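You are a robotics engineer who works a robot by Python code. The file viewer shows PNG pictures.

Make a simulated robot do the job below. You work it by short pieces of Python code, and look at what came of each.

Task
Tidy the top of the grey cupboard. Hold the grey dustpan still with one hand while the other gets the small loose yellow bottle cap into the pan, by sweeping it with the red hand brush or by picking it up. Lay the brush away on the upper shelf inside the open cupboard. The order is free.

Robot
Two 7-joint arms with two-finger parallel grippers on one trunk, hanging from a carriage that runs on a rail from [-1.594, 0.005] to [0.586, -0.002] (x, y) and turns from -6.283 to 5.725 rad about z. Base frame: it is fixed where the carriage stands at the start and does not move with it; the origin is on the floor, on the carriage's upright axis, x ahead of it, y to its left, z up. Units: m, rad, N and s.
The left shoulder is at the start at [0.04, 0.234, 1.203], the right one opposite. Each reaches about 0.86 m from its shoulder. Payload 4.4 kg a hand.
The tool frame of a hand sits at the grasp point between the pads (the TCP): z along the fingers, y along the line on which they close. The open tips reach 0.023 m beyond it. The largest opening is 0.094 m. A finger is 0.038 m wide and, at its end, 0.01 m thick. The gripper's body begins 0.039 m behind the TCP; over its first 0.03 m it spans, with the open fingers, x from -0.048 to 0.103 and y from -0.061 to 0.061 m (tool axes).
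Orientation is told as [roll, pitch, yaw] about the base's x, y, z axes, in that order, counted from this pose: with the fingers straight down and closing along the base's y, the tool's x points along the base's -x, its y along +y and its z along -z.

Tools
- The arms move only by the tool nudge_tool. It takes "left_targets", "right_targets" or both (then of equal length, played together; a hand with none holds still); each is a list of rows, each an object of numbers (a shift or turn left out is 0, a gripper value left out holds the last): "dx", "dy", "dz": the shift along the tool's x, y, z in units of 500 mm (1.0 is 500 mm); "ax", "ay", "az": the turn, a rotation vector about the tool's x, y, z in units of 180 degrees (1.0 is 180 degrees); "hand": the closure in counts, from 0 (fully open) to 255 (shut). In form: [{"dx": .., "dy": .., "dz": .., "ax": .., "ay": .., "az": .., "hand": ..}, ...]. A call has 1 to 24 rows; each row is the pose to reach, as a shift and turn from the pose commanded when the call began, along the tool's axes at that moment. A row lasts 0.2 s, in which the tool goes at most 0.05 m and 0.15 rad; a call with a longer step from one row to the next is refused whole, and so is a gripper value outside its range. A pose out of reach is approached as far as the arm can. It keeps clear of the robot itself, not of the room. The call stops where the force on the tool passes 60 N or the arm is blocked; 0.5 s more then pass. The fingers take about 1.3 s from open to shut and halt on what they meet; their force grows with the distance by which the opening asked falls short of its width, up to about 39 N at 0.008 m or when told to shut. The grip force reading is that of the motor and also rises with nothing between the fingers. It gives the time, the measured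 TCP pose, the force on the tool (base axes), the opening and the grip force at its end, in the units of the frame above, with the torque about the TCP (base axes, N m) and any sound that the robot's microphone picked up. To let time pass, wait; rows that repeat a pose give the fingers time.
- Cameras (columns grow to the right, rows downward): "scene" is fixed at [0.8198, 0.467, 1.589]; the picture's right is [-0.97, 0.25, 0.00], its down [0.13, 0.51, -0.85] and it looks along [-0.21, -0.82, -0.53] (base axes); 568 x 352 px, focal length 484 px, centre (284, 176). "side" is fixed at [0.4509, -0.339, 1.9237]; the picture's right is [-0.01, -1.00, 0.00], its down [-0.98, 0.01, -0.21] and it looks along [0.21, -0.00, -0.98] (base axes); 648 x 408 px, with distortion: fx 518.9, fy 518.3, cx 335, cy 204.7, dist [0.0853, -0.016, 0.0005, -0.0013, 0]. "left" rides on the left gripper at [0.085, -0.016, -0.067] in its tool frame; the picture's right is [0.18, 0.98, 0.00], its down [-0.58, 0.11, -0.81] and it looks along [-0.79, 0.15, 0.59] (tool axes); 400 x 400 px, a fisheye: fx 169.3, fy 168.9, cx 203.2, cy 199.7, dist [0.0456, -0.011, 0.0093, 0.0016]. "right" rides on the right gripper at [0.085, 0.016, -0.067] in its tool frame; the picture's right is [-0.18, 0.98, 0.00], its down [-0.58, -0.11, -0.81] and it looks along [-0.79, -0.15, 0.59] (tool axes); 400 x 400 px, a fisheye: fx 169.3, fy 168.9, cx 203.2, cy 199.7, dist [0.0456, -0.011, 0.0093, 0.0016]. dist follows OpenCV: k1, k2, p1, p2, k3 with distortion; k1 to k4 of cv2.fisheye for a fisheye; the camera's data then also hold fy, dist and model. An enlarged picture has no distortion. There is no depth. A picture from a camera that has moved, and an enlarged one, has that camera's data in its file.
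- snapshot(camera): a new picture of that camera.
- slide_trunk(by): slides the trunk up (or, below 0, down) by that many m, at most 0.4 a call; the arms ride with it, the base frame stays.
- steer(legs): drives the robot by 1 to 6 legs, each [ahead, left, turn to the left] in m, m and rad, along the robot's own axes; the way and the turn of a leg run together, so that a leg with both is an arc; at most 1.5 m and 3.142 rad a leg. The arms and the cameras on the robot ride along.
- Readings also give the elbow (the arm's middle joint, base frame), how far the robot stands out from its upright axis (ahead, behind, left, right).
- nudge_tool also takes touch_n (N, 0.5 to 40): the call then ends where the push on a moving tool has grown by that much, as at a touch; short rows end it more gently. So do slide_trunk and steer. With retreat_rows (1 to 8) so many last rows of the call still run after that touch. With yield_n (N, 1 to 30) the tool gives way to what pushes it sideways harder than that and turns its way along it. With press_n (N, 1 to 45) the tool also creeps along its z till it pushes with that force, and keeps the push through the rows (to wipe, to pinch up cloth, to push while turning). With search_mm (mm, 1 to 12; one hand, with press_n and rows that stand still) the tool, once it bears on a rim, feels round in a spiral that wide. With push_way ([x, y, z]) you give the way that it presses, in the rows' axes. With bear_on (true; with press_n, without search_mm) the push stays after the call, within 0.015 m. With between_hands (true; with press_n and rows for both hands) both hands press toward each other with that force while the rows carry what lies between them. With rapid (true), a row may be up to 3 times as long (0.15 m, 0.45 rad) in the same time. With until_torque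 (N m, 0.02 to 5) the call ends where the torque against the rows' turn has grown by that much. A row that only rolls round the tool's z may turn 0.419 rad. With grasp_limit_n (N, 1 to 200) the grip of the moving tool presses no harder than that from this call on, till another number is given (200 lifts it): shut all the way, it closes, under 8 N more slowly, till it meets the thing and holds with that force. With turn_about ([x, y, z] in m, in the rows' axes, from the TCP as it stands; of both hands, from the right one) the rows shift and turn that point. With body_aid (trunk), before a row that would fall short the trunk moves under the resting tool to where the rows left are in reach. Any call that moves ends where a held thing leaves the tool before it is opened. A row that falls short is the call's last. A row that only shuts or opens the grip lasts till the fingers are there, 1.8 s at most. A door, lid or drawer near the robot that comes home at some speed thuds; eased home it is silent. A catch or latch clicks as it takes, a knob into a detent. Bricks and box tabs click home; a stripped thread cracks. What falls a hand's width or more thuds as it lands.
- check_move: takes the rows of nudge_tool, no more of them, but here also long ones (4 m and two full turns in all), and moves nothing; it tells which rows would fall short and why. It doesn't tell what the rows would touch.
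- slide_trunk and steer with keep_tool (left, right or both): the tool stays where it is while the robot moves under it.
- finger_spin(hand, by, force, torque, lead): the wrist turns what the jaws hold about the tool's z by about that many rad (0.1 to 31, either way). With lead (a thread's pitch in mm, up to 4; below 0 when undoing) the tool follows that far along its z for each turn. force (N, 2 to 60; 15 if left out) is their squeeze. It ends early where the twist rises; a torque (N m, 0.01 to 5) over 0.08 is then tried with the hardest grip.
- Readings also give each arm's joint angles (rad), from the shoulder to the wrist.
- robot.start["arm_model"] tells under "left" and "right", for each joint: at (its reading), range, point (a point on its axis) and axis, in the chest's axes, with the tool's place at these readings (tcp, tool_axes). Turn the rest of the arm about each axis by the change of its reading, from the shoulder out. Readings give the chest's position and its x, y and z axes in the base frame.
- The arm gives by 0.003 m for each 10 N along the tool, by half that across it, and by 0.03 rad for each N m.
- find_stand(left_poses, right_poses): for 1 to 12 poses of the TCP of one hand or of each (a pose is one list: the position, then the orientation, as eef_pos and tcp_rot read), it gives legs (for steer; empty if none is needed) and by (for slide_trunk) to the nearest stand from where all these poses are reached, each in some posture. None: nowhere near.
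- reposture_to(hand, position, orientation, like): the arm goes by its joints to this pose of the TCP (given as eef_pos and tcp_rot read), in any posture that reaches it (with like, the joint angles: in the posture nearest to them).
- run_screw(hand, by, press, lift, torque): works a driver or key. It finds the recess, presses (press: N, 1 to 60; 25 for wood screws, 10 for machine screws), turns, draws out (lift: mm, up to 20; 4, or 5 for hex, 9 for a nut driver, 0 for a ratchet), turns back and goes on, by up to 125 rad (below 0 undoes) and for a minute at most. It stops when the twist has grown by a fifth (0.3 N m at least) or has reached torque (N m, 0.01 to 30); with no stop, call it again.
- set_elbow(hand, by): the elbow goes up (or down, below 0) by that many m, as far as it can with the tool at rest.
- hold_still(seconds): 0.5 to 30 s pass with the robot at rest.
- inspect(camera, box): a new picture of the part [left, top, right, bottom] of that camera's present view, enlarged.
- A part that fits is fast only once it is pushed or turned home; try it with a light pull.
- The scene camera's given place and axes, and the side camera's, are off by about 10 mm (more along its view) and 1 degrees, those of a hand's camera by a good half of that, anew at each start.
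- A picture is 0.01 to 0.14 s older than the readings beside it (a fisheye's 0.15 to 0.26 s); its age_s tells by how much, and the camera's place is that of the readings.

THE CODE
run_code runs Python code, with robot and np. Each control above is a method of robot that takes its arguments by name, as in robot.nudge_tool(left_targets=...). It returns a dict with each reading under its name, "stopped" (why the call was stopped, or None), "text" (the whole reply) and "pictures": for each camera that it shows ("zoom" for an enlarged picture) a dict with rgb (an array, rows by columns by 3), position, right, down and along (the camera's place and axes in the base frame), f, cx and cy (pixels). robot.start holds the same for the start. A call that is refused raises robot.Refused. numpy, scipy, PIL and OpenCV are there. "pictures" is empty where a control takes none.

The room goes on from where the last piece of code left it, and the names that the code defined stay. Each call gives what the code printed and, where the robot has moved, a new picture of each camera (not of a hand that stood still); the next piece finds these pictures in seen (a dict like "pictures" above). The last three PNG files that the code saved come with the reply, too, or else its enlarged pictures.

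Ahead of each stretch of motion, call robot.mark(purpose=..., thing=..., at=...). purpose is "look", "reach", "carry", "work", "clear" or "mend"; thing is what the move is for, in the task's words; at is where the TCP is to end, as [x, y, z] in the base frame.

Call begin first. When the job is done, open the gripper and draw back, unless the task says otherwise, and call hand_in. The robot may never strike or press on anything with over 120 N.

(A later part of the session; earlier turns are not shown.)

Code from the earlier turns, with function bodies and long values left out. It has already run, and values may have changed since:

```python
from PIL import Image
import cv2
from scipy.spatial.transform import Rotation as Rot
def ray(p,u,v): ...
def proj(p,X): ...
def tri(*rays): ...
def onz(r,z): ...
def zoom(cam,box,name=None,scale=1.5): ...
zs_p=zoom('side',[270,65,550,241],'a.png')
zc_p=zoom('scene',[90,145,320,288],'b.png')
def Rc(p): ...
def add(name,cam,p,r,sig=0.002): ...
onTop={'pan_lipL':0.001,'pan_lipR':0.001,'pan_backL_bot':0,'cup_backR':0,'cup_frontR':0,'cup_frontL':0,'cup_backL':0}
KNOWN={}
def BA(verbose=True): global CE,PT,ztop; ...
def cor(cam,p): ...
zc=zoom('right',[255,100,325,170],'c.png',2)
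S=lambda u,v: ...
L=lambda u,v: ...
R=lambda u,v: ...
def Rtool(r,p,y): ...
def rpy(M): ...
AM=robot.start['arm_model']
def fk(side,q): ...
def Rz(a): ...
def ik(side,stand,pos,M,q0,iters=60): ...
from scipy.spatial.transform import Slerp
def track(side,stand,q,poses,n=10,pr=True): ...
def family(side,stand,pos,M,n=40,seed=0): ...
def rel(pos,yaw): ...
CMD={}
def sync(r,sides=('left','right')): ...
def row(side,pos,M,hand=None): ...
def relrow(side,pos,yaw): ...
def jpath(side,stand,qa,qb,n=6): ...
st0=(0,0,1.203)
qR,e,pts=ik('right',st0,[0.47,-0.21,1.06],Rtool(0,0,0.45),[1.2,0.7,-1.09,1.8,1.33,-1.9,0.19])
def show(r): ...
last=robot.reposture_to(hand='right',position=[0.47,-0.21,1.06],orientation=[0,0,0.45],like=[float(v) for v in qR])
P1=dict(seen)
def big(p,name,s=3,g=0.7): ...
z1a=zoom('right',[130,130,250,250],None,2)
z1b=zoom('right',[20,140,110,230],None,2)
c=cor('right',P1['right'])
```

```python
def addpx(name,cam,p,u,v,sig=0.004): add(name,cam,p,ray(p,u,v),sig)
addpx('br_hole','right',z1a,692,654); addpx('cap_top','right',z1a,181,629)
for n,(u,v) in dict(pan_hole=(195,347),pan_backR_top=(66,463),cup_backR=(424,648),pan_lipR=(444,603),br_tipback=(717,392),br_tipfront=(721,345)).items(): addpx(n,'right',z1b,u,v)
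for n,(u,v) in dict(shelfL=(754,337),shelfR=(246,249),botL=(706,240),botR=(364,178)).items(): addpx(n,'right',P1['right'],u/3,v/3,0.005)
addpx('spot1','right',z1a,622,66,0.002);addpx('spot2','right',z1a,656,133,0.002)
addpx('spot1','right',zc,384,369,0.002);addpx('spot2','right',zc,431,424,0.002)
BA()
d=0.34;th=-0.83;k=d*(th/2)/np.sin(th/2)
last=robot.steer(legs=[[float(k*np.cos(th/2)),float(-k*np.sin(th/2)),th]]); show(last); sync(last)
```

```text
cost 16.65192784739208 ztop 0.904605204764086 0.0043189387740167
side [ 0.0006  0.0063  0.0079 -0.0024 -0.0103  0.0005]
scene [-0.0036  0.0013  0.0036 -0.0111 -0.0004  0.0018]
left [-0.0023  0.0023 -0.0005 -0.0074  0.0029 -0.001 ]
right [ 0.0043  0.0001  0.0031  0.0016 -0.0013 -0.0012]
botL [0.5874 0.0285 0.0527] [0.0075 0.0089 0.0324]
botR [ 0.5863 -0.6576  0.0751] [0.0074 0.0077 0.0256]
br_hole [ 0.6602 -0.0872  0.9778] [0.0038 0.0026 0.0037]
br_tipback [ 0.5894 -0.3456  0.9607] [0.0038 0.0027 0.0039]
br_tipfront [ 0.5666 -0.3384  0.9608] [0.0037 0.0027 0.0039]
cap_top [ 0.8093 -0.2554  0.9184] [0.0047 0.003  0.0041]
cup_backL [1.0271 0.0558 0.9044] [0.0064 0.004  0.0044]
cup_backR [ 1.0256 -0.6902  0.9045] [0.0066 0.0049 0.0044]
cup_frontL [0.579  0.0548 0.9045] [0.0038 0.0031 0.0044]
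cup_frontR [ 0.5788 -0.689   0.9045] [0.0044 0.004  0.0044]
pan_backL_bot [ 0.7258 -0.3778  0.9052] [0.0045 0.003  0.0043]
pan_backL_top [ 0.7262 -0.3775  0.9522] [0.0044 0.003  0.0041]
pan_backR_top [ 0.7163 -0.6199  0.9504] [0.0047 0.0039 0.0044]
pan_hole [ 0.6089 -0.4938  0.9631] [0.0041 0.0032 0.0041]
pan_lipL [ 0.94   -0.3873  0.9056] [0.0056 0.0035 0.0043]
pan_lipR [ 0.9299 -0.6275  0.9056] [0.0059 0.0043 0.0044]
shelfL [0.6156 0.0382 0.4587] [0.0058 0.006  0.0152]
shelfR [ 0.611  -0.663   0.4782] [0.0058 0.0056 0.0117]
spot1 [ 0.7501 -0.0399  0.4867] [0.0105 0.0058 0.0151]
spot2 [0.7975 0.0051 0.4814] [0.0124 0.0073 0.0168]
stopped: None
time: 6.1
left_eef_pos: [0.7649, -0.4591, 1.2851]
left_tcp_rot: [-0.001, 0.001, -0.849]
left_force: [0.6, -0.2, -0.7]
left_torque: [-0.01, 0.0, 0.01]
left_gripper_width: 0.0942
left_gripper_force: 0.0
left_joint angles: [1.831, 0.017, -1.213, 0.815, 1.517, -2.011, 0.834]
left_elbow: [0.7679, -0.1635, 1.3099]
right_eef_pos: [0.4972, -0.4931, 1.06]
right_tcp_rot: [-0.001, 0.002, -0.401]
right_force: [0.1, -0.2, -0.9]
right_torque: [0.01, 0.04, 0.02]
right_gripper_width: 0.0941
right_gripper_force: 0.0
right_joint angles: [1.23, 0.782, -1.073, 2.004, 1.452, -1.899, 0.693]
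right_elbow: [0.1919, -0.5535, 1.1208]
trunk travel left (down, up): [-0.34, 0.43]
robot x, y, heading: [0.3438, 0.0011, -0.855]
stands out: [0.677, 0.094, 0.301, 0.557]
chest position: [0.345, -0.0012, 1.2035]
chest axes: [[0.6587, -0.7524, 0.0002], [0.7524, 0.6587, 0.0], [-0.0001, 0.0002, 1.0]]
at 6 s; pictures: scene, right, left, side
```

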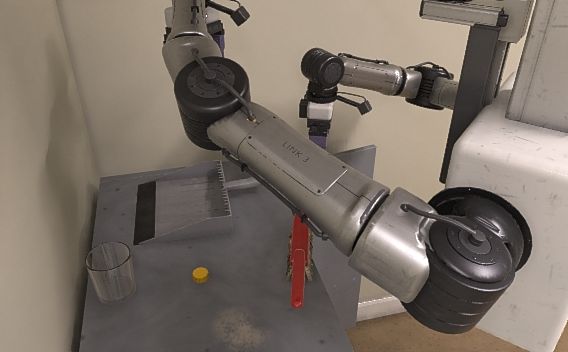

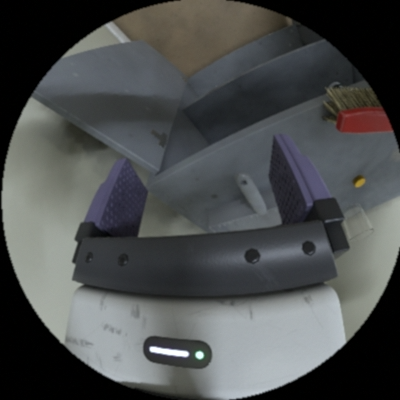

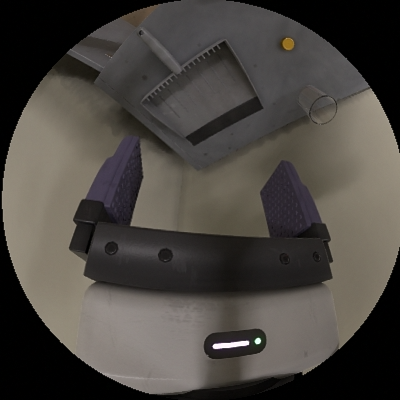

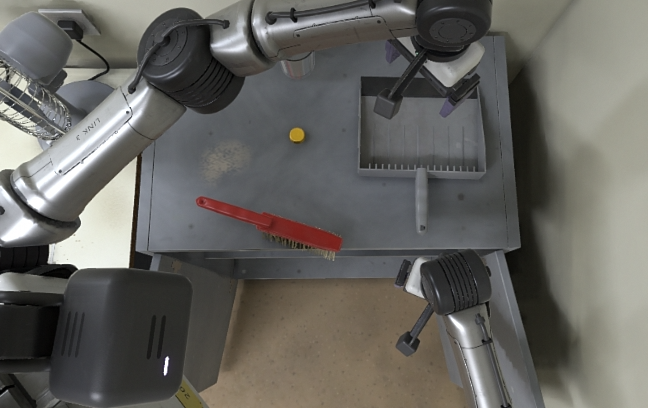

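```python
P2=dict(seen)
z2a=zoom('right',[200,150,300,240],None,2); big(z2a,'a.png',1)
z2b=zoom('left',[130,22,305,150],None,2); big(z2b,'b.png',1.5)
big(P2['right'],'c.png',3)
for n in PT: print(n,proj(cor('right',z2a),PT[n]).round(), (1.5*proj(cor('left',z2b),PT[n])).round(),(3*proj(cor('right',P2['right']),PT[n])).round())
```

```text
botL [ 1101. -1667.] [ 538. -216.] [880.  72.]
botR [-107. -570.] [156. 379.] [563. 237.]
br_hole [ 6046. -1302.] [ 2882. -4047.] [1374.  379.]
br_tipback [1268. -198.] [ 239. -364.] [1013.  393.]
br_tipfront [1374. -393.] [ 198. -619.] [1025.  343.]
cap_top [1508.  271.] [612. 303.] [1078.  546.]
cup_backL [2903.  259.] [1274.  245.] [1251.  559.]
cup_backR [254. 805.] [282. 825.] [705. 749.]
cup_frontL [ 62241. -33130.] [-2607.  6760.] [1465.  139.]
cup_frontR [-404.  353.] [-83. 493.] [435. 564.]
pan_backL_bot [888. 228.] [361. 329.] [932. 521.]
pan_backL_top [978. 372.] [369. 330.] [959. 575.]
pan_backR_top [ 59. 622.] [111. 614.] [625. 676.]
pan_hole [305. 307.] [ 57. 261.] [727. 544.]
pan_lipL [898. 589.] [467. 634.] [936. 655.]
pan_lipR [291. 722.] [272. 758.] [721. 716.]
shelfL [ 1988. -1911.] [ 798. -650.] [1031.   97.]
shelfR [-138. -271.] [112. 429.] [547. 325.]
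spot1 [1502. -966.] [672. -49.] [1013.  217.]
spot2 [1628. -906.] [734. -20.] [1041.  239.]
at 6 s; pictures: a.png, b.png, c.png
```

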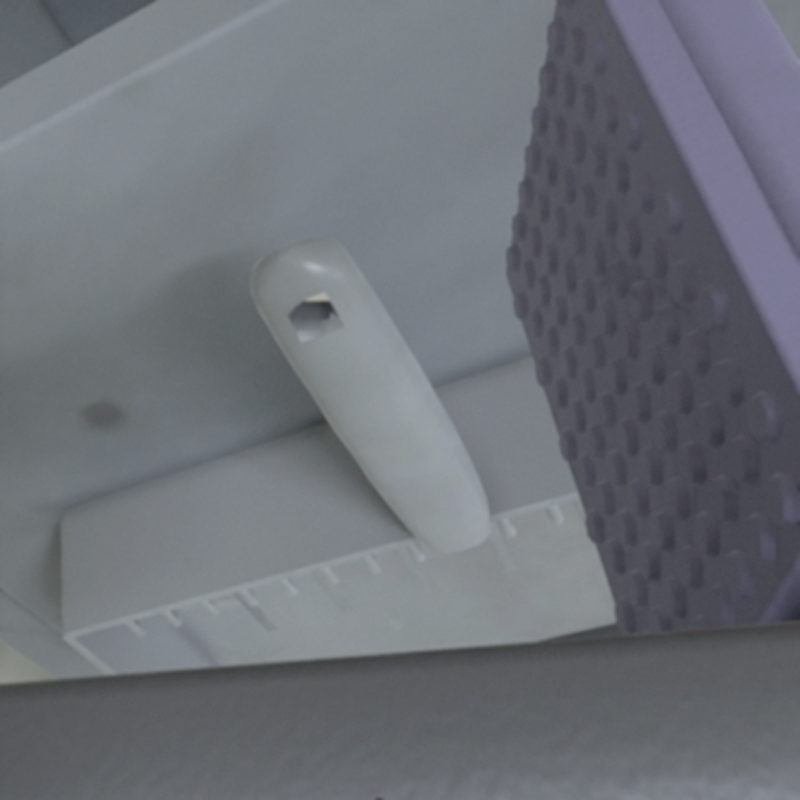

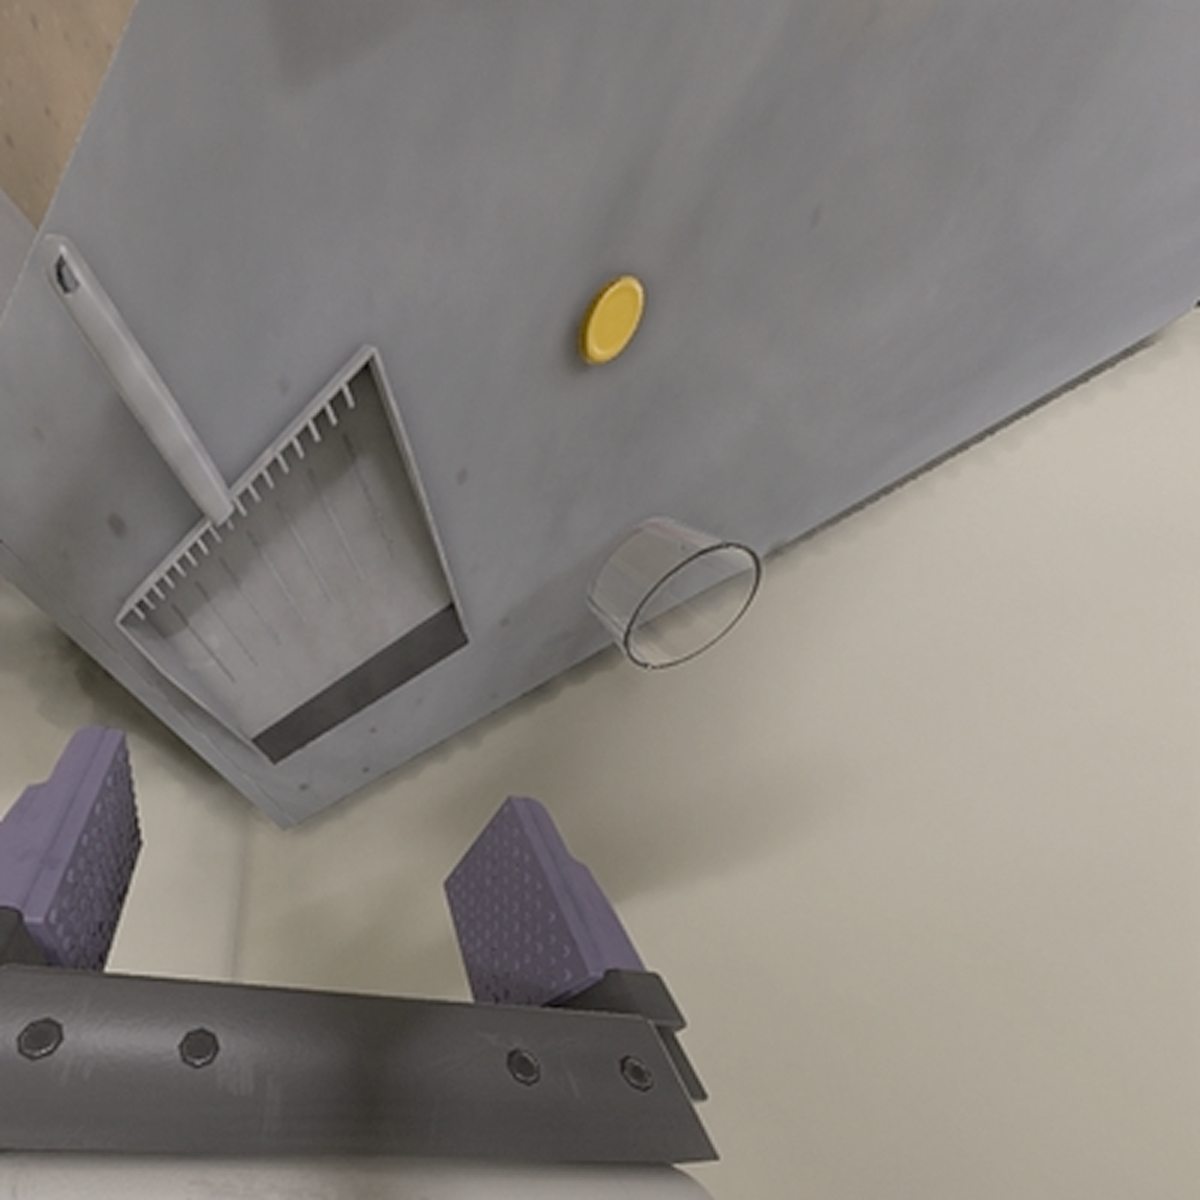

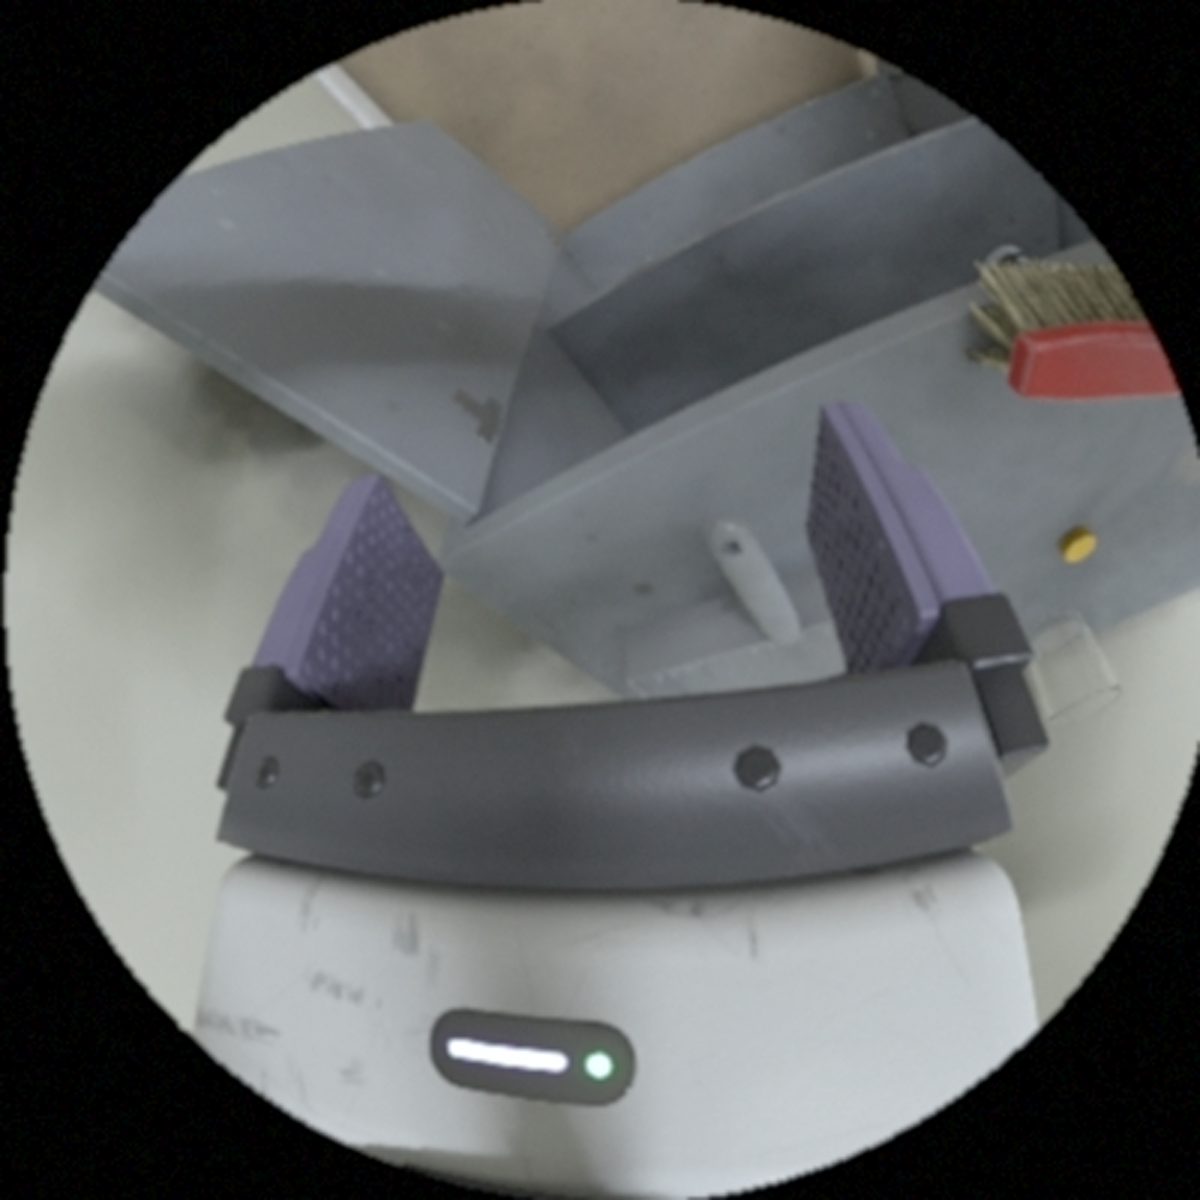

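```python
for n,(u,v) in dict(pan_hole=(316,318),pan_backR_top=(63,637),pan_root=(464,550),spotA=(102,414)).items(): addpx(n,'right',z2a,u,v)
for n,(u,v) in dict(pan_hole=(66,273),pan_backR_top=(116,622),pan_backL_top=(375,346),pan_lipL=(469,641),pan_lipR=(275,764),cup_backR=(286,828),cap_top=(614,319),pan_root=(227,517),spotA=(116,524)).items(): addpx(n,'left',z2b,u/1.5,v/1.5,0.003)
for n,(u,v) in dict(cap_top=(1081,546),shelfR=(552,330),cup_frontR=(439,566)).items(): addpx(n,'right',P2['right'],u/3,v/3,0.005)
addpx('pan_root','side',zs_p,530,359,0.0012); addpx('pan_root','scene',zc_p,494,146,0.002); addpx('spotA','side',zs_p,667,460,0.0012)
onTop['spotA']=0
BA()
c=cor('side',zs_p)
print('handle edges',onz(ray(c,508,460),0.948),onz(ray(c,553,460),0.948))
print('cap dia',onz(ray(c,67,243),0.915),onz(ray(c,123,243),0.915))
```

```text
cost 25.783756581555608 ztop 0.902244010849113 0.003920400949697707
side [ 0.002   0.0055  0.0044  0.0017 -0.0074 -0.0022]
scene [-0.0052  0.     -0.0013 -0.0116 -0.0045  0.002 ]
left [-0.0052  0.002   0.0016 -0.0105  0.0044 -0.0049]
right [ 0.0007  0.0001  0.0062 -0.0014 -0.0031 -0.0019]
botL [0.5948 0.0229 0.0475] [0.0064 0.0079 0.0315]
botR [ 0.5964 -0.6693  0.0548] [0.0055 0.0065 0.0251]
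br_hole [ 0.6646 -0.09    0.976 ] [0.0028 0.0021 0.0035]
br_tipback [ 0.5943 -0.3497  0.9588] [0.0023 0.0017 0.0037]
br_tipfront [ 0.5713 -0.3425  0.9588] [0.0022 0.0017 0.0037]
cap_top [ 0.8157 -0.259   0.916 ] [0.0034 0.0022 0.0038]
cup_backL [1.0342 0.0547 0.902 ] [0.0054 0.0036 0.004 ]
cup_backR [ 1.0356 -0.6966  0.9023] [0.0047 0.0037 0.004 ]
cup_frontL [0.5828 0.0519 0.9021] [0.0029 0.0026 0.004 ]
cup_frontR [ 0.5845 -0.6961  0.9019] [0.0025 0.0026 0.004 ]
pan_backL_bot [ 0.7318 -0.3824  0.9027] [0.003  0.0021 0.0039]
pan_backL_top [ 0.7323 -0.3821  0.9499] [0.0029 0.002  0.0038]
pan_backR_top [ 0.7229 -0.6267  0.9493] [0.0029 0.0025 0.0039]
pan_hole [ 0.614  -0.4987  0.9613] [0.0023 0.0018 0.0036]
pan_lipL [ 0.9481 -0.3918  0.9032] [0.0041 0.0027 0.0039]
pan_lipR [ 0.939  -0.6343  0.9033] [0.0041 0.0032 0.004 ]
pan_root [ 0.7321 -0.5028  0.955 ] [0.0029 0.0021 0.0039]
shelfL [0.6214 0.0339 0.4561] [0.0048 0.0053 0.0149]
shelfR [ 0.6195 -0.6716  0.4709] [0.0039 0.0043 0.0111]
spot1 [ 0.7622 -0.04    0.4738] [0.0092 0.0053 0.0145]
spot2 [0.8108 0.006  0.468 ] [0.0113 0.0068 0.0162]
spotA [ 0.6855 -0.5884  0.9023] [0.0028 0.0023 0.004 ]
handle edges [ 0.676  -0.4896  0.948 ] [ 0.6758 -0.5142  0.948 ]
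cap dia [ 0.8159 -0.2434  0.915 ] [ 0.8156 -0.276   0.915 ]
at 6 s; pictures: none, as the robot has not moved
```

```python
stand=(0.345,-0.852,1.2035)
def path(side,wps,step=0.04,astep=0.12,n=None,hand=None,ease=True):
    """smooth path through waypoints [(pos,M)], corners rounded; returns rows"""
    P=[CMD[side][0]]+[np.array(w[0],float) for w in wps]; Ms=[CMD[side][1]]+[w[1] for w in wps]
    seg=[max(np.linalg.norm(P[i+1]-P[i])/step,Rot.from_matrix(Ms[i].T@Ms[i+1]).magnitude()/astep,1e-6) for i in range(len(wps))]
    T=np.r_[0,np.cumsum(seg)]; sl=Slerp(T,Rot.from_matrix(Ms))
    if n is None: n=max(1,int(np.ceil(T[-1]))+(1 if ease else 0))
    w=np.ones(n)
    if ease and n>2: w[0]=w[-1]=0.5
    ts=np.minimum(np.cumsum(w)/w.sum()*T[-1],T[-1]); P=np.array(P)
    f=lambda t:np.array([np.interp(t,T,P[:,k]) for k in range(3)])
    out=[]
    for t in ts:
        h=min(0.6,t,T[-1]-t); p=(f(t-h)+f(t)+f(t+h))/3
        out.append(row(side,p,sl(t).as_matrix(),hand))
    return out
def go(**k):
    global last
    last=robot.nudge_tool(**k); sync(last); return last
def brief(r=None):
    r=r or last
    print('t',r['time'],'stopped:',r['stopped'],'chest',r.get('chest position'))
    for s in ('left','right'):
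        print(' ',s,r[s+'_eef_pos'],r[s+'_tcp_rot'],'F',r[s+'_force'],'T',r[s+'_torque'],'w',r[s+'_gripper_width'],r[s+'_gripper_force'],'el',r[s+'_elbow'],'q',r[s+'_joint angles'])
    for l in r['text'].split('\n'):
        if not l.startswith(('left_','right_','time','trunk','robot x','stands','chest')): print('  >',l)
cnt=lambda w:255*(1-w/0.094)
qL,e,pts=ik('left',stand,[0.8157,-0.259,1.0],Rtool(0,0,-1.3),[1.98,0.6,-2.25,1.86,1.83,-1.05,0.65]);print(qL.round(2),e,pts[3])
robot.mark(purpose='reach',thing='yellow bottle cap',at=[0.816,-0.259,0.928])
last=robot.reposture_to(hand='left',position=[0.8157,-0.259,1.0],orientation=[0,0,-1.3],like=[float(v) for v in qL]); sync(last); brief()
if last['stopped'] is None:
    robot.mark(purpose='reach',thing='grey dustpan',at=[0.655,-0.501,0.952])
    Mp=Rtool(0,0,-0.038)
    go(right_targets=path('right',[([0.655,-0.501,1.0],Mp)],hand=cnt(0.06))); brief()
```

```text
[ 1.98  0.59 -2.26  1.86  1.8  -1.06  0.64] 0.00013102627840968568 [0.89089714 0.01985752 1.31547256]
t 8.6 stopped: None chest [0.3451, -0.0011, 1.2036]
  left [0.8162, -0.2585, 1.0003] [-0.001, 0.0, -1.299] F [0.7, 0.0, -0.1] T [-0.04, 0.03, 0.03] w 0.0942 0.1 el [0.8953, 0.0261, 1.3031] q [1.948, 0.621, -2.204, 1.871, 1.765, -1.103, 0.658]
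  right [0.4971, -0.4931, 1.06] [-0.001, 0.002, -0.401] F [0.0, -0.6, 0.3] T [-0.02, 0.01, 0.0] w 0.0941 0.0 el [0.1916, -0.5531, 1.1184] q [1.229, 0.782, -1.073, 2.004, 1.452, -1.899, 0.693]
t 10.3 stopped: None chest [0.3451, -0.001, 1.2035]
  left [0.8165, -0.2584, 1.0004] [-0.001, 0.0, -1.299] F [0.1, 0.1, -0.2] T [0.02, -0.01, 0.03] w 0.0942 0.1 el [0.8953, 0.0261, 1.3031] q [1.948, 0.623, -2.204, 1.869, 1.766, -1.105, 0.658]
  right [0.6537, -0.5029, 1.0014] [0.006, 0.003, -0.037] F [0.3, 0.4, -0.2] T [0.01, -0.04, -0.02] w 0.06 0.1 el [0.3316, -0.5289, 1.1252] q [1.333, 0.417, -1.318, 1.48, 1.346, -1.705, 0.209]
  > right joints allow a turn about the tool's z of: [2.793, -3.142]
at 10 s; pictures: scene, right, left, side
```

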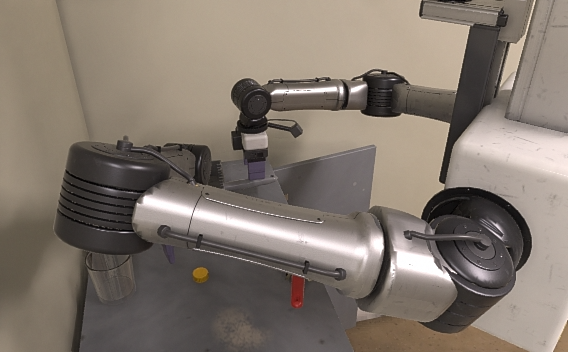

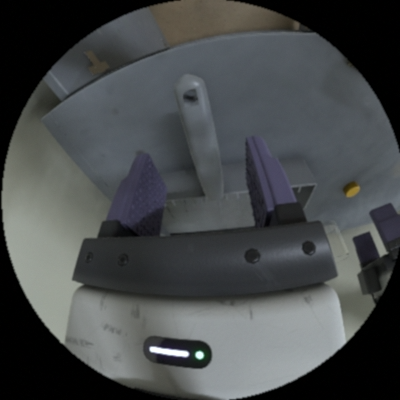

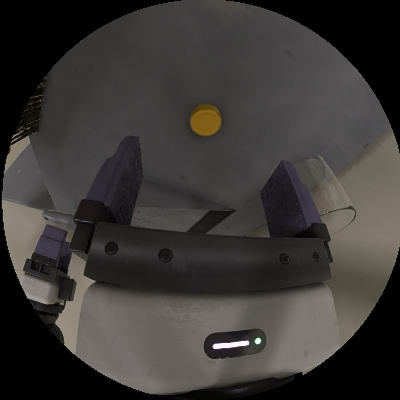

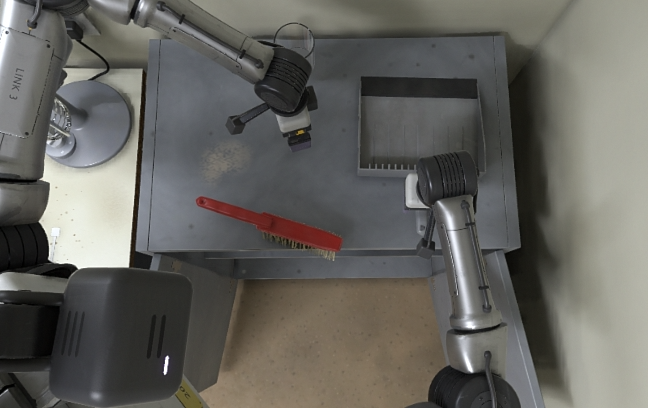

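```python
P3=dict(seen)
z3a=zoom('right',[130,65,290,225],None,2); big(z3a,'a.png',1)
z3b=zoom('left',[165,85,245,165],None,2); big(z3b,'b.png',1)
z3c=zoom('scene',[150,225,250,295],'c.png')
for n in ('pan_hole','pan_root','cap_top'): print(n,proj(cor('right',z3a),PT[n]).round(), (proj(cor('left',z3b),PT[n])).round())
print(z3a['position'],P3['right']['position'])
for s,z in (('right',z3a),('left',z3b)):
    p,M=CMD[s]; w=last[s+'_gripper_width']/2
    print([proj(cor(s,z),p+M@[a*0.019,b*w,0.023]).round() for a in (1,-1) for b in (-1,1)])
p,M=CMD['left'];print([proj(cor('scene',z3c),p+M@[a*0.019,b*0.047,0.023]).round() for a in (1,-1) for b in (-1,1)])
```

```text
pan_hole [318. 303.] [-1257.  1271.]
pan_root [412. 709.] [-474. 1370.]
cap_top [1082.  665.] [418. 440.]
[ 0.5701 -0.4831  1.0682] [ 0.5701 -0.4831  1.0682]
[array([156., 518.]), array([519., 460.]), array([234., 659.]), array([516., 625.])]
[array([-122.,  520.]), array([1028.,  716.]), array([-80., 875.]), array([825., 994.])]
[array([603., 161.]), array([249., 289.]), array([545.,  79.]), array([199., 199.])]
at 10 s; pictures: a.png, b.png, c.png
```

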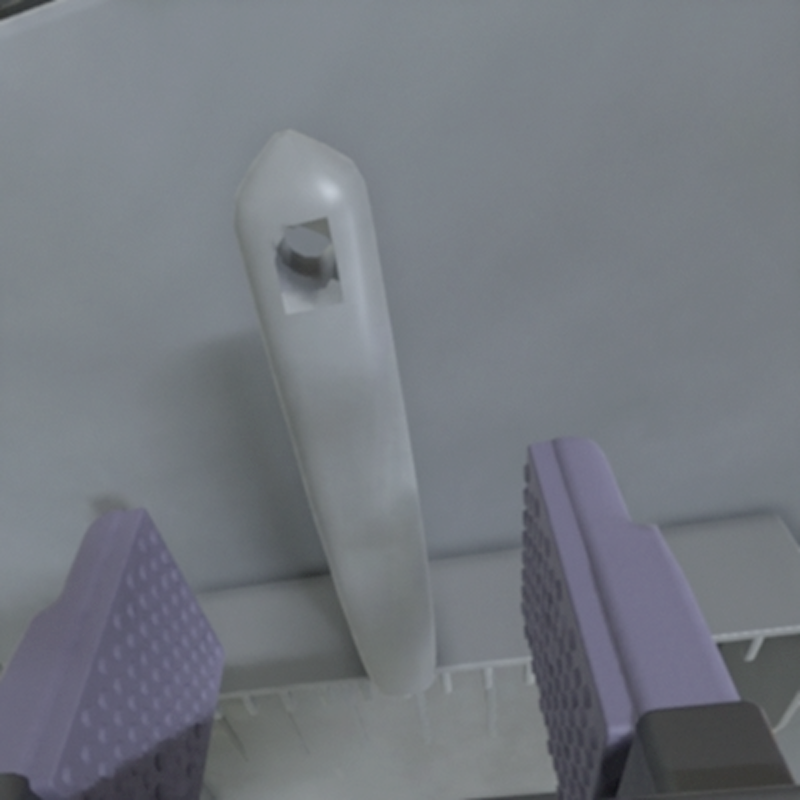

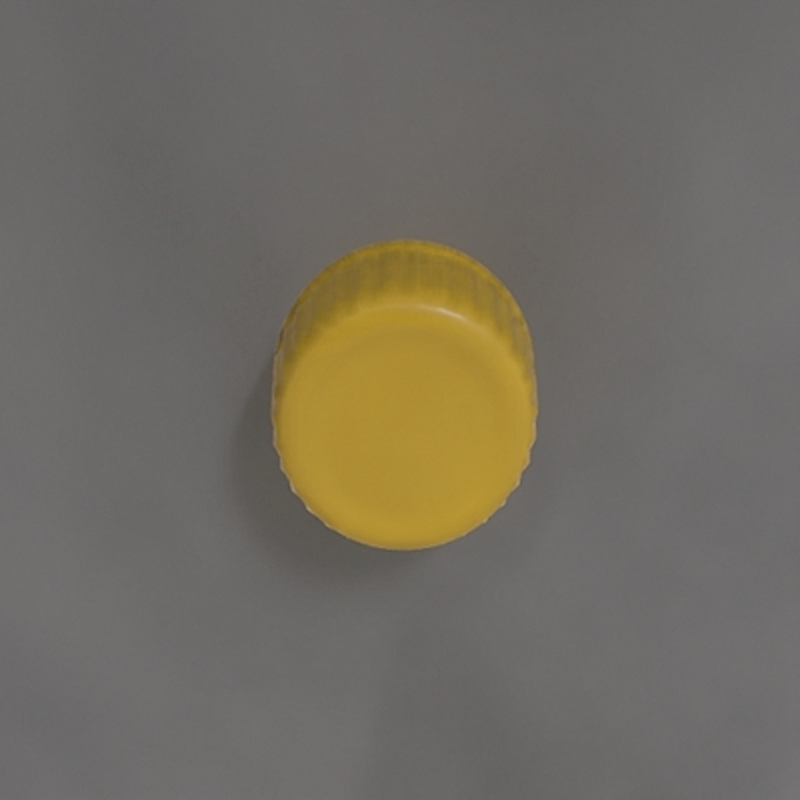

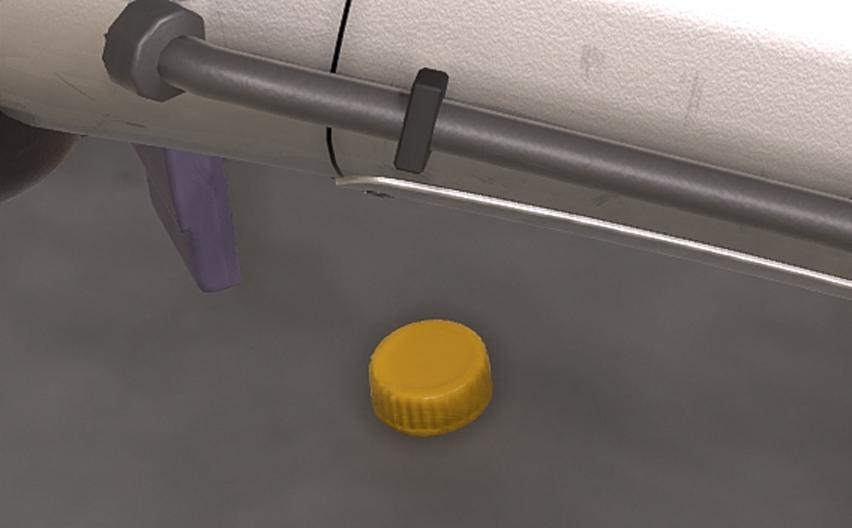

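```python
addpx('pan_hole','right',z3a,311,268);addpx('pan_root','right',z3a,404,695);addpx('pan_backL_bot','right',z3a,780,517)
addpx('cap_top','left',z3b,405,428,0.003)
p,M=CMD['right']
for i,((a,b),(u,v)) in enumerate(zip([(1,-1),(1,1),(-1,-1),(-1,1)],[(144,509),(530,445),(224,655),(527,622)])):
    KNOWN['rf%d'%i]=(p+M@[a*0.019,b*0.0307,0.023],0.0008); addpx('rf%d'%i,'right',z3a,u,v)
p,M=np.array([0.7649,-0.4591,1.2851]),Rtool(-0.001,0.001,-0.849)
for i,((a,b),(u,v)) in enumerate(zip([(1,-1),(1,1),(-1,-1),(-1,1)],[(124,731),(510,797),(140,843),(446,885)])):
    KNOWN['lf%d'%i]=(p+M@[a*0.019,b*0.0478,0.023],0.0008); addpx('lf%d'%i,'left',z2b,u/1.5,v/1.5)
p,M=CMD['left'];KNOWN['lfs']=(p+M@[0.019,0.0478,0.023],0.001); addpx('lfs','scene',z3c,241,287,0.0012)
BA()
```

```text
cost 44.34158003012329 ztop 0.8991001977283756 0.001275038360581709
side [ 0.0004  0.0022  0.0091 -0.0031 -0.0057 -0.0015]
scene [-0.0066  0.0015  0.0029 -0.0122 -0.0026  0.0001]
left [-0.0053 -0.0008  0.0053 -0.0064  0.0024 -0.0063]
right [ 0.0014  0.0012  0.0099  0.0074 -0.006  -0.0009]
botL [0.5901 0.0212 0.0443] [0.0051 0.0076 0.0308]
botR [ 0.5909 -0.6709  0.0508] [0.0045 0.0063 0.0245]
br_hole [ 0.6639 -0.0909  0.9736] [0.001  0.0009 0.0014]
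br_tipback [ 0.5939 -0.349   0.9574] [0.0011 0.0011 0.0016]
br_tipfront [ 0.571  -0.3416  0.9575] [0.001  0.0011 0.0015]
cap_top [ 0.8138 -0.2592  0.9122] [0.0008 0.0008 0.0013]
cup_backL [1.0313 0.0526 0.8988] [0.0026 0.0019 0.0016]
cup_backR [ 1.0329 -0.6961  0.8989] [0.0019 0.0019 0.0015]
cup_frontL [0.5825 0.0507 0.899 ] [0.0013 0.0013 0.0016]
cup_frontR [ 0.5835 -0.6959  0.899 ] [0.0013 0.0016 0.0015]
lf0 [ 0.7167 -0.4767  1.2624] [0.0006 0.0006 0.0007]
lf1 [ 0.7887 -0.4137  1.2626] [0.0007 0.0006 0.0007]
lf2 [ 0.7411 -0.505   1.262 ] [0.0006 0.0007 0.0007]
lf3 [ 0.8138 -0.4414  1.2626] [0.0008 0.0006 0.0007]
lfs [ 0.8572 -0.227   0.9771] [0.0009 0.0009 0.0009]
pan_backL_bot [ 0.7306 -0.3827  0.8998] [0.001  0.0009 0.0012]
pan_backL_top [ 0.7312 -0.3826  0.9468] [0.001  0.001  0.0016]
pan_backR_top [ 0.7217 -0.6263  0.9465] [0.0011 0.0013 0.0017]
pan_hole [ 0.6127 -0.4987  0.9593] [0.0008 0.0006 0.0013]
pan_lipL [ 0.946  -0.3924  0.8999] [0.0014 0.0013 0.0014]
pan_lipR [ 0.9368 -0.634   0.9   ] [0.0016 0.0016 0.0015]
pan_root [ 0.7311 -0.5042  0.9501] [0.0012 0.0008 0.0014]
rf0 [ 0.6333 -0.5325  0.978 ] [0.0006 0.0006 0.0007]
rf1 [ 0.6354 -0.471   0.9785] [0.0006 0.0005 0.0007]
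rf2 [ 0.6711 -0.5343  0.9778] [0.0007 0.0006 0.0007]
rf3 [ 0.6738 -0.4723  0.9786] [0.0007 0.0006 0.0007]
shelfL [0.6187 0.032  0.4544] [0.0036 0.0048 0.014 ]
shelfR [ 0.6161 -0.6717  0.4688] [0.0029 0.0038 0.0102]
spot1 [ 0.759  -0.0422  0.4714] [0.0079 0.0047 0.0129]
spot2 [0.8069 0.003  0.466 ] [0.0097 0.0062 0.0144]
spotA [ 0.6845 -0.5883  0.8994] [0.0012 0.0012 0.0015]
at 10 s; pictures: none, as the robot has not moved
```

```python
Mp=Rtool(0,0,-0.042); gp=np.array([0.655,-0.5008,0.951])
go(right_targets=path('right',[(gp,Mp)],step=0.025)); brief()
err=CMD['right'][0]-gp; print(err)
if last['stopped'] is None and abs(err[1])<0.002:
    go(right_targets=[{'hand':255}],grasp_limit_n=20); brief()
```

```text
t 11.6 stopped: None chest [0.345, -0.001, 1.2035]
  left [0.8163, -0.2583, 1.0004] [-0.001, -0.002, -1.295] F [-0.1, 0.3, 0.1] T [0.01, -0.05, 0.0] w 0.0942 0.1 el [0.8953, 0.0261, 1.3031] q [1.948, 0.623, -2.204, 1.869, 1.766, -1.105, 0.658]
  right [0.6555, -0.4987, 0.949] [-0.005, -0.006, -0.039] F [-1.2, 0.0, -0.4] T [0.01, 0.01, 0.0] w 0.06 0.1 el [0.3279, -0.5212, 1.0992] q [1.26, 0.41, -1.349, 1.468, 1.272, -1.628, 0.204]
  > right joints allow a turn about the tool's z of: [2.967, -3.142]
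[ 0.0005  0.0021 -0.002 ]
at 12 s; pictures: scene, right, side
```

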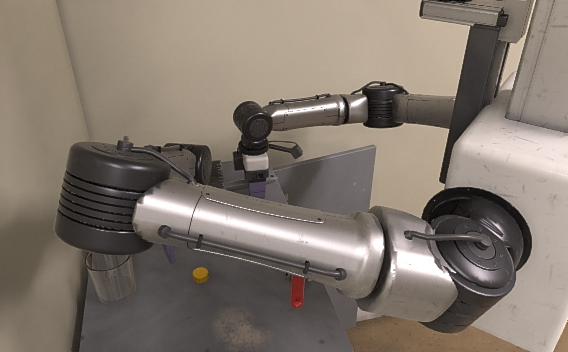

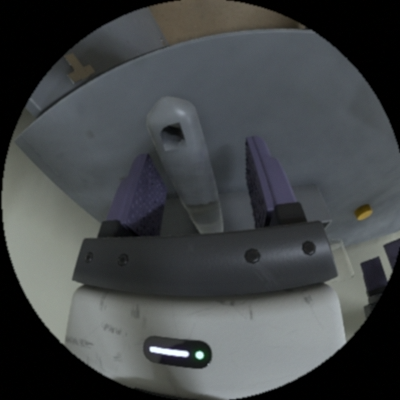

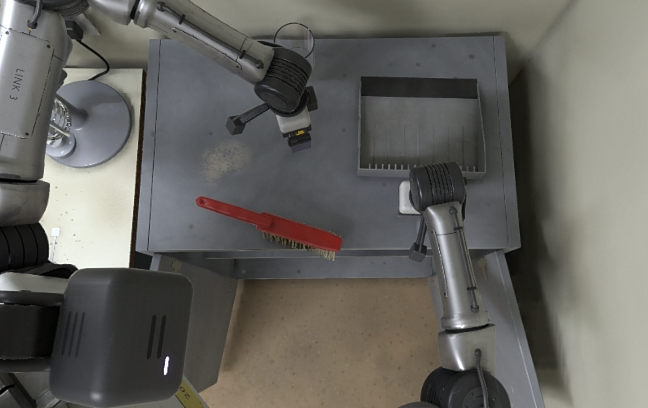

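```python
def go(**k):
    global last
    last=robot.nudge_tool(**k)
    for s in ('left','right'):
        if s+'_targets' in k:
            r=k[s+'_targets'][-1]; p,M=CMD[s]
            p2=p+M@np.array([r.get(a,0) for a in ('dx','dy','dz')])*0.5
            M2=M@Rot.from_rotvec(np.pi*np.array([r.get(a,0) for a in ('ax','ay','az')])).as_matrix()
            if last['stopped'] is None and np.linalg.norm(p2-last[s+'_eef_pos'])<0.005: CMD[s]=(p2,M2)
            else: sync(last,(s,))
    return last
CMD['right']=(np.array([0.656,-0.4988,0.9493]),Rtool(-0.0055,-0.0045,-0.041))
CMD['left']=(np.array([0.8160,-0.2587,1.0002]),Rtool(0,0,-1.299))
robot.mark(purpose='reach',thing='grey dustpan',at=[0.656,-0.501,0.949])
go(right_targets=[row('right',[0.656,-0.5007,0.9493],Mp,cnt(0.045)),row('right',[0.656,-0.5007,0.9493],Mp,255)],grasp_limit_n=20); brief()
if last['stopped'] is None and 0.015<last['right_gripper_width']<0.03:
    robot.mark(purpose='reach',thing='yellow bottle cap',at=[0.814,-0.259,0.926])
    Mc=Rtool(0,0,-1.3)
    go(left_targets=path('left',[([0.8138,-0.2592,0.9265],Mc)],step=0.022,hand=cnt(0.055))); brief()
```

```text
t 13.8 stopped: None chest [0.3451, -0.001, 1.2035]
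  left [0.8166, -0.2583, 1.0004] [-0.001, -0.002, -1.295] F [0.2, 0.9, -0.4] T [-0.02, 0.02, 0.0] w 0.0942 0.1 el [0.8953, 0.0261, 1.3031] q [1.948, 0.623, -2.204, 1.869, 1.766, -1.105, 0.658]
  right [0.6561, -0.4999, 0.9494] [-0.002, 0.003, -0.047] F [-0.2, 0.0, 0.2] T [0.01, -0.03, 0.04] w 0.0221 18.6 el [0.3286, -0.5205, 1.1003] q [1.262, 0.405, -1.347, 1.452, 1.276, -1.635, 0.202]
  > right joints allow a turn about the tool's z of: [2.967, -3.142]
t 15.2 stopped: None chest [0.3451, -0.001, 1.2039]
  left [0.8146, -0.2595, 0.9248] [0.0, 0.0, -1.3] F [0.1, 0.0, -0.3] T [0.04, 0.0, 0.01] w 0.0549 0.0 el [0.9043, 0.0133, 1.2479] q [1.766, 0.614, -2.182, 1.824, 1.609, -1.051, 0.705]
  right [0.6561, -0.4998, 0.9494] [-0.002, 0.003, -0.049] F [-0.2, 0.0, 0.0] T [0.04, -0.08, 0.07] w 0.0221 18.9 el [0.3286, -0.5205, 1.1003] q [1.262, 0.405, -1.349, 1.452, 1.276, -1.634, 0.202]
  > left joints allow a turn about the tool's z of: [3.665, -2.269]
at 15 s; pictures: scene, right, left, side
```

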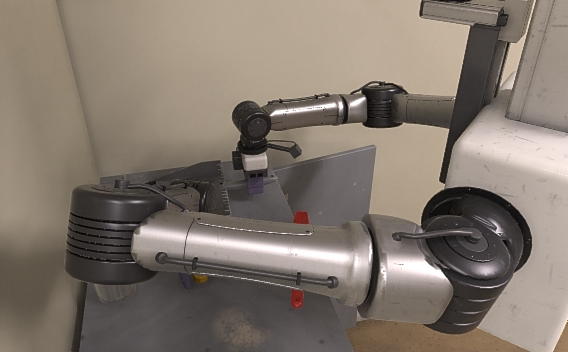

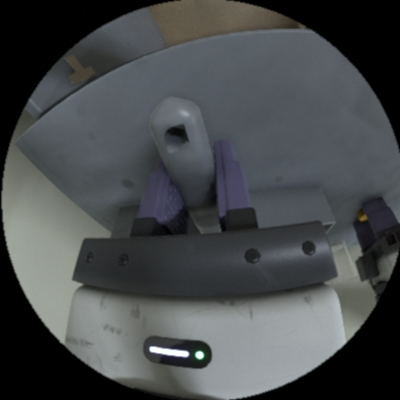

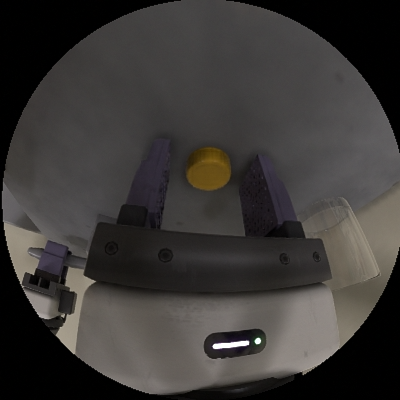

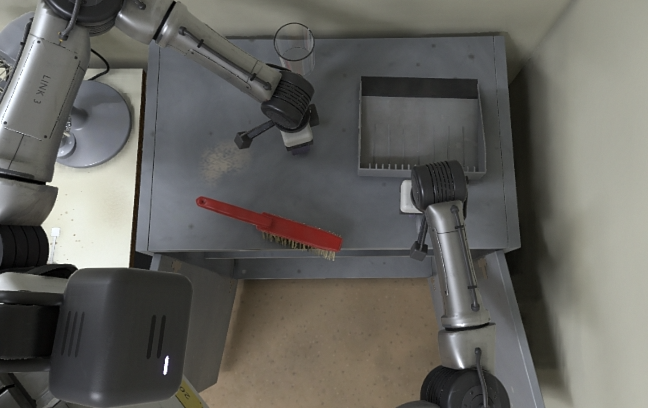

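```python
go(left_targets=[{'hand':255}],grasp_limit_n=14); brief()
if 0.026<last['left_gripper_width']<0.034:
    Md=Rtool(0,0,-1.4)
    rows=path('left',[([0.814,-0.268,0.97],Mc),([0.815,-0.33,0.998],Mc),([0.819,-0.45,0.998],Md),([0.82,-0.487,0.972],Md),([0.82,-0.49,0.939],Md)],step=0.032)
    c=robot.check_move(left_targets=rows); print(len(rows),c['text'])
    if c['text'].startswith('every row'):
        robot.mark(purpose='carry',thing='yellow bottle cap',at=[0.82,-0.49,0.929])
        go(left_targets=rows); brief()
```

```text
t 17.7 stopped: None chest [0.3451, -0.001, 1.2039]
  left [0.8146, -0.2594, 0.9244] [0.002, 0.0, -1.3] F [-0.7, 0.4, 0.1] T [-0.01, 0.01, 0.03] w 0.0311 11.8 el [0.9047, 0.0135, 1.2441] q [1.765, 0.614, -2.182, 1.824, 1.607, -1.051, 0.705]
  right [0.6561, -0.4998, 0.9494] [-0.002, 0.003, -0.049] F [-0.3, -0.7, -0.1] T [-0.02, 0.01, 0.01] w 0.0221 19.5 el [0.3286, -0.5205, 1.1003] q [1.262, 0.405, -1.349, 1.452, 1.276, -1.634, 0.202]
  > left joints allow a turn about the tool's z of: [3.665, -2.269]
11 every row is in reach
t 20.3 stopped: None chest [0.345, -0.0012, 1.2042]
  left [0.818, -0.4913, 0.9391] [0.004, 0.002, -1.401] F [0.5, -1.1, 0.1] T [0.01, 0.0, 0.02] w 0.0311 11.6 el [0.7719, -0.1796, 1.1828] q [1.553, -0.003, -2.0, 0.71, 1.892, -1.285, 0.122]
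  right [0.6558, -0.4998, 0.9494] [-0.002, 0.003, -0.049] F [0.3, -0.3, 0.0] T [0.08, 0.07, 0.01] w 0.0221 18.7 el [0.3327, -0.5199, 1.1021] q [1.26, 0.405, -1.349, 1.452, 1.276, -1.634, 0.202]
  > left joints allow a turn about the tool's z of: [3.142, -2.967]
at 20 s; pictures: scene, left, side
```

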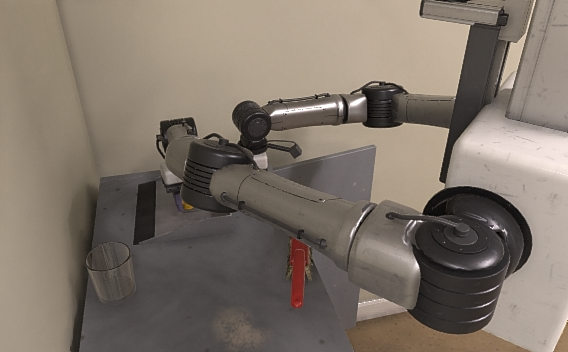

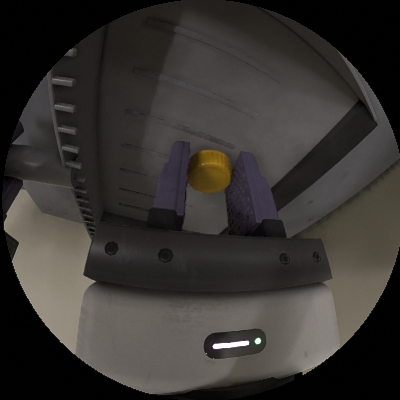

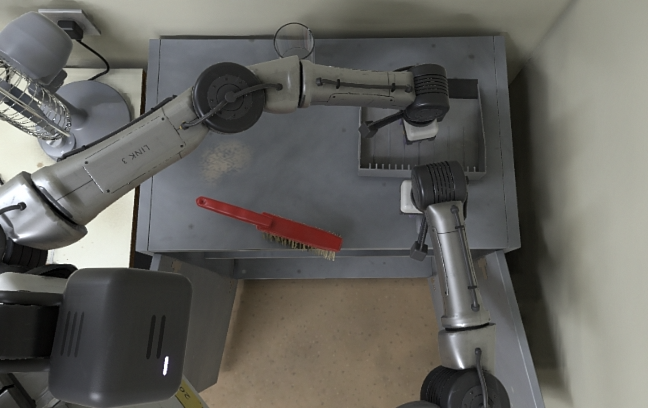

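```python
go(left_targets=[row('left',[0.82,-0.49,z],Md) for z in (0.935,0.932,0.930,0.9285,0.927,0.9255)],touch_n=2.5); brief()
```

```text
t 21.9 stopped: stopped in row 6 (left hand): the force on the tool changed by as much as was asked; the commanded pose now lies on the row's line, as far along as the tool got chest [0.3452, -0.0013, 1.2041]
  left [0.8192, -0.4897, 0.9282] [0.005, 0.0, -1.4] F [-1.2, 0.5, 0.4] T [-0.01, 0.02, 0.0] w 0.0311 11.0 el [0.7729, -0.1771, 1.1755] q [1.534, -0.007, -1.998, 0.696, 1.88, -1.274, 0.119]
  right [0.6561, -0.5, 0.9494] [-0.002, 0.003, -0.049] F [-0.3, 0.0, 0.0] T [0.03, 0.0, -0.02] w 0.0221 18.8 el [0.3309, -0.5217, 1.1009] q [1.26, 0.405, -1.349, 1.45, 1.276, -1.634, 0.202]
  > left joints allow a turn about the tool's z of: [3.142, -2.967]
  > stopped in row 6 (left hand): the force on the tool changed by as much as was asked; the commanded pose now lies on the row's line, as far along as the tool got
at 22 s; pictures: scene, left, side
```

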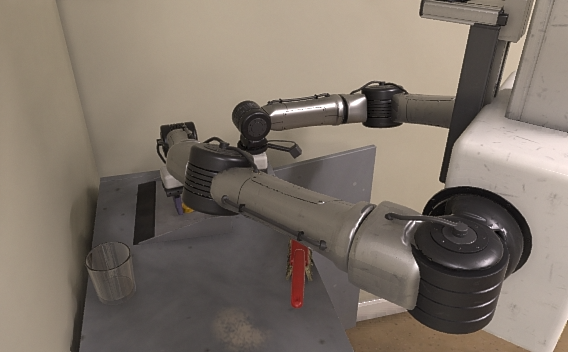

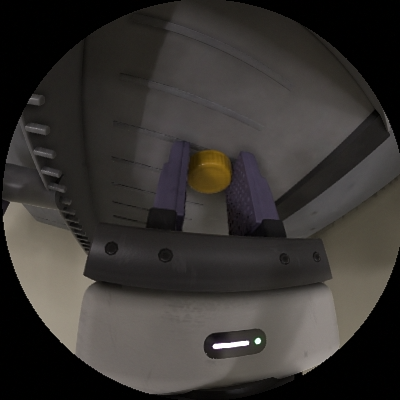

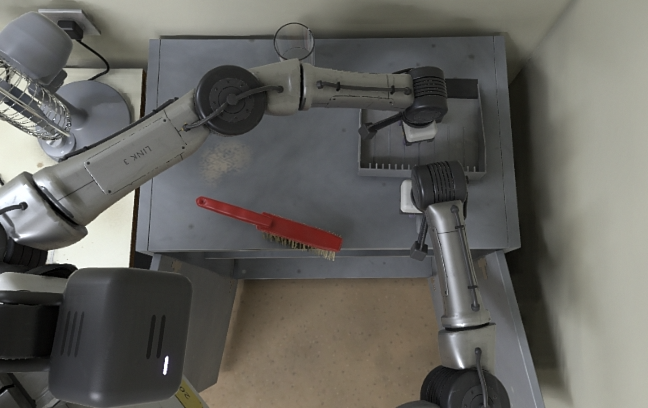

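```python
robot.mark(purpose='clear',thing='yellow bottle cap',at=[0.81,-0.43,1.22])
rows=[{'hand':int(cnt(0.055))}]+path('left',[([0.819,-0.488,0.99],Md),([0.81,-0.43,1.22],Md)],step=0.04,hand=cnt(0.055))
for r in rows[4:]: r['hand']=0
c=robot.check_move(left_targets=rows); print(len(rows),c['text'])
if c['text'].startswith('every row'):
    go(left_targets=rows); brief()
```

```text
10 every row is in reach
t 24.8 stopped: None chest [0.3452, -0.0013, 1.2045]
  left [0.8119, -0.4319, 1.2214] [-0.002, 0.001, -1.397] F [-0.2, -0.5, 0.0] T [0.02, 0.03, -0.01] w 0.094 0.1 el [0.8057, -0.106, 1.3522] q [1.998, 0.201, -1.847, 1.038, 2.025, -1.632, 0.248]
  right [0.656, -0.4999, 0.9494] [-0.002, 0.003, -0.049] F [-0.3, -0.1, 0.4] T [-0.03, -0.01, -0.04] w 0.0221 19.2 el [0.3308, -0.5219, 1.1012] q [1.26, 0.405, -1.349, 1.45, 1.276, -1.634, 0.202]
  > left joints allow a turn about the tool's z of: [3.316, -2.967]
at 25 s; pictures: scene, left, side
```

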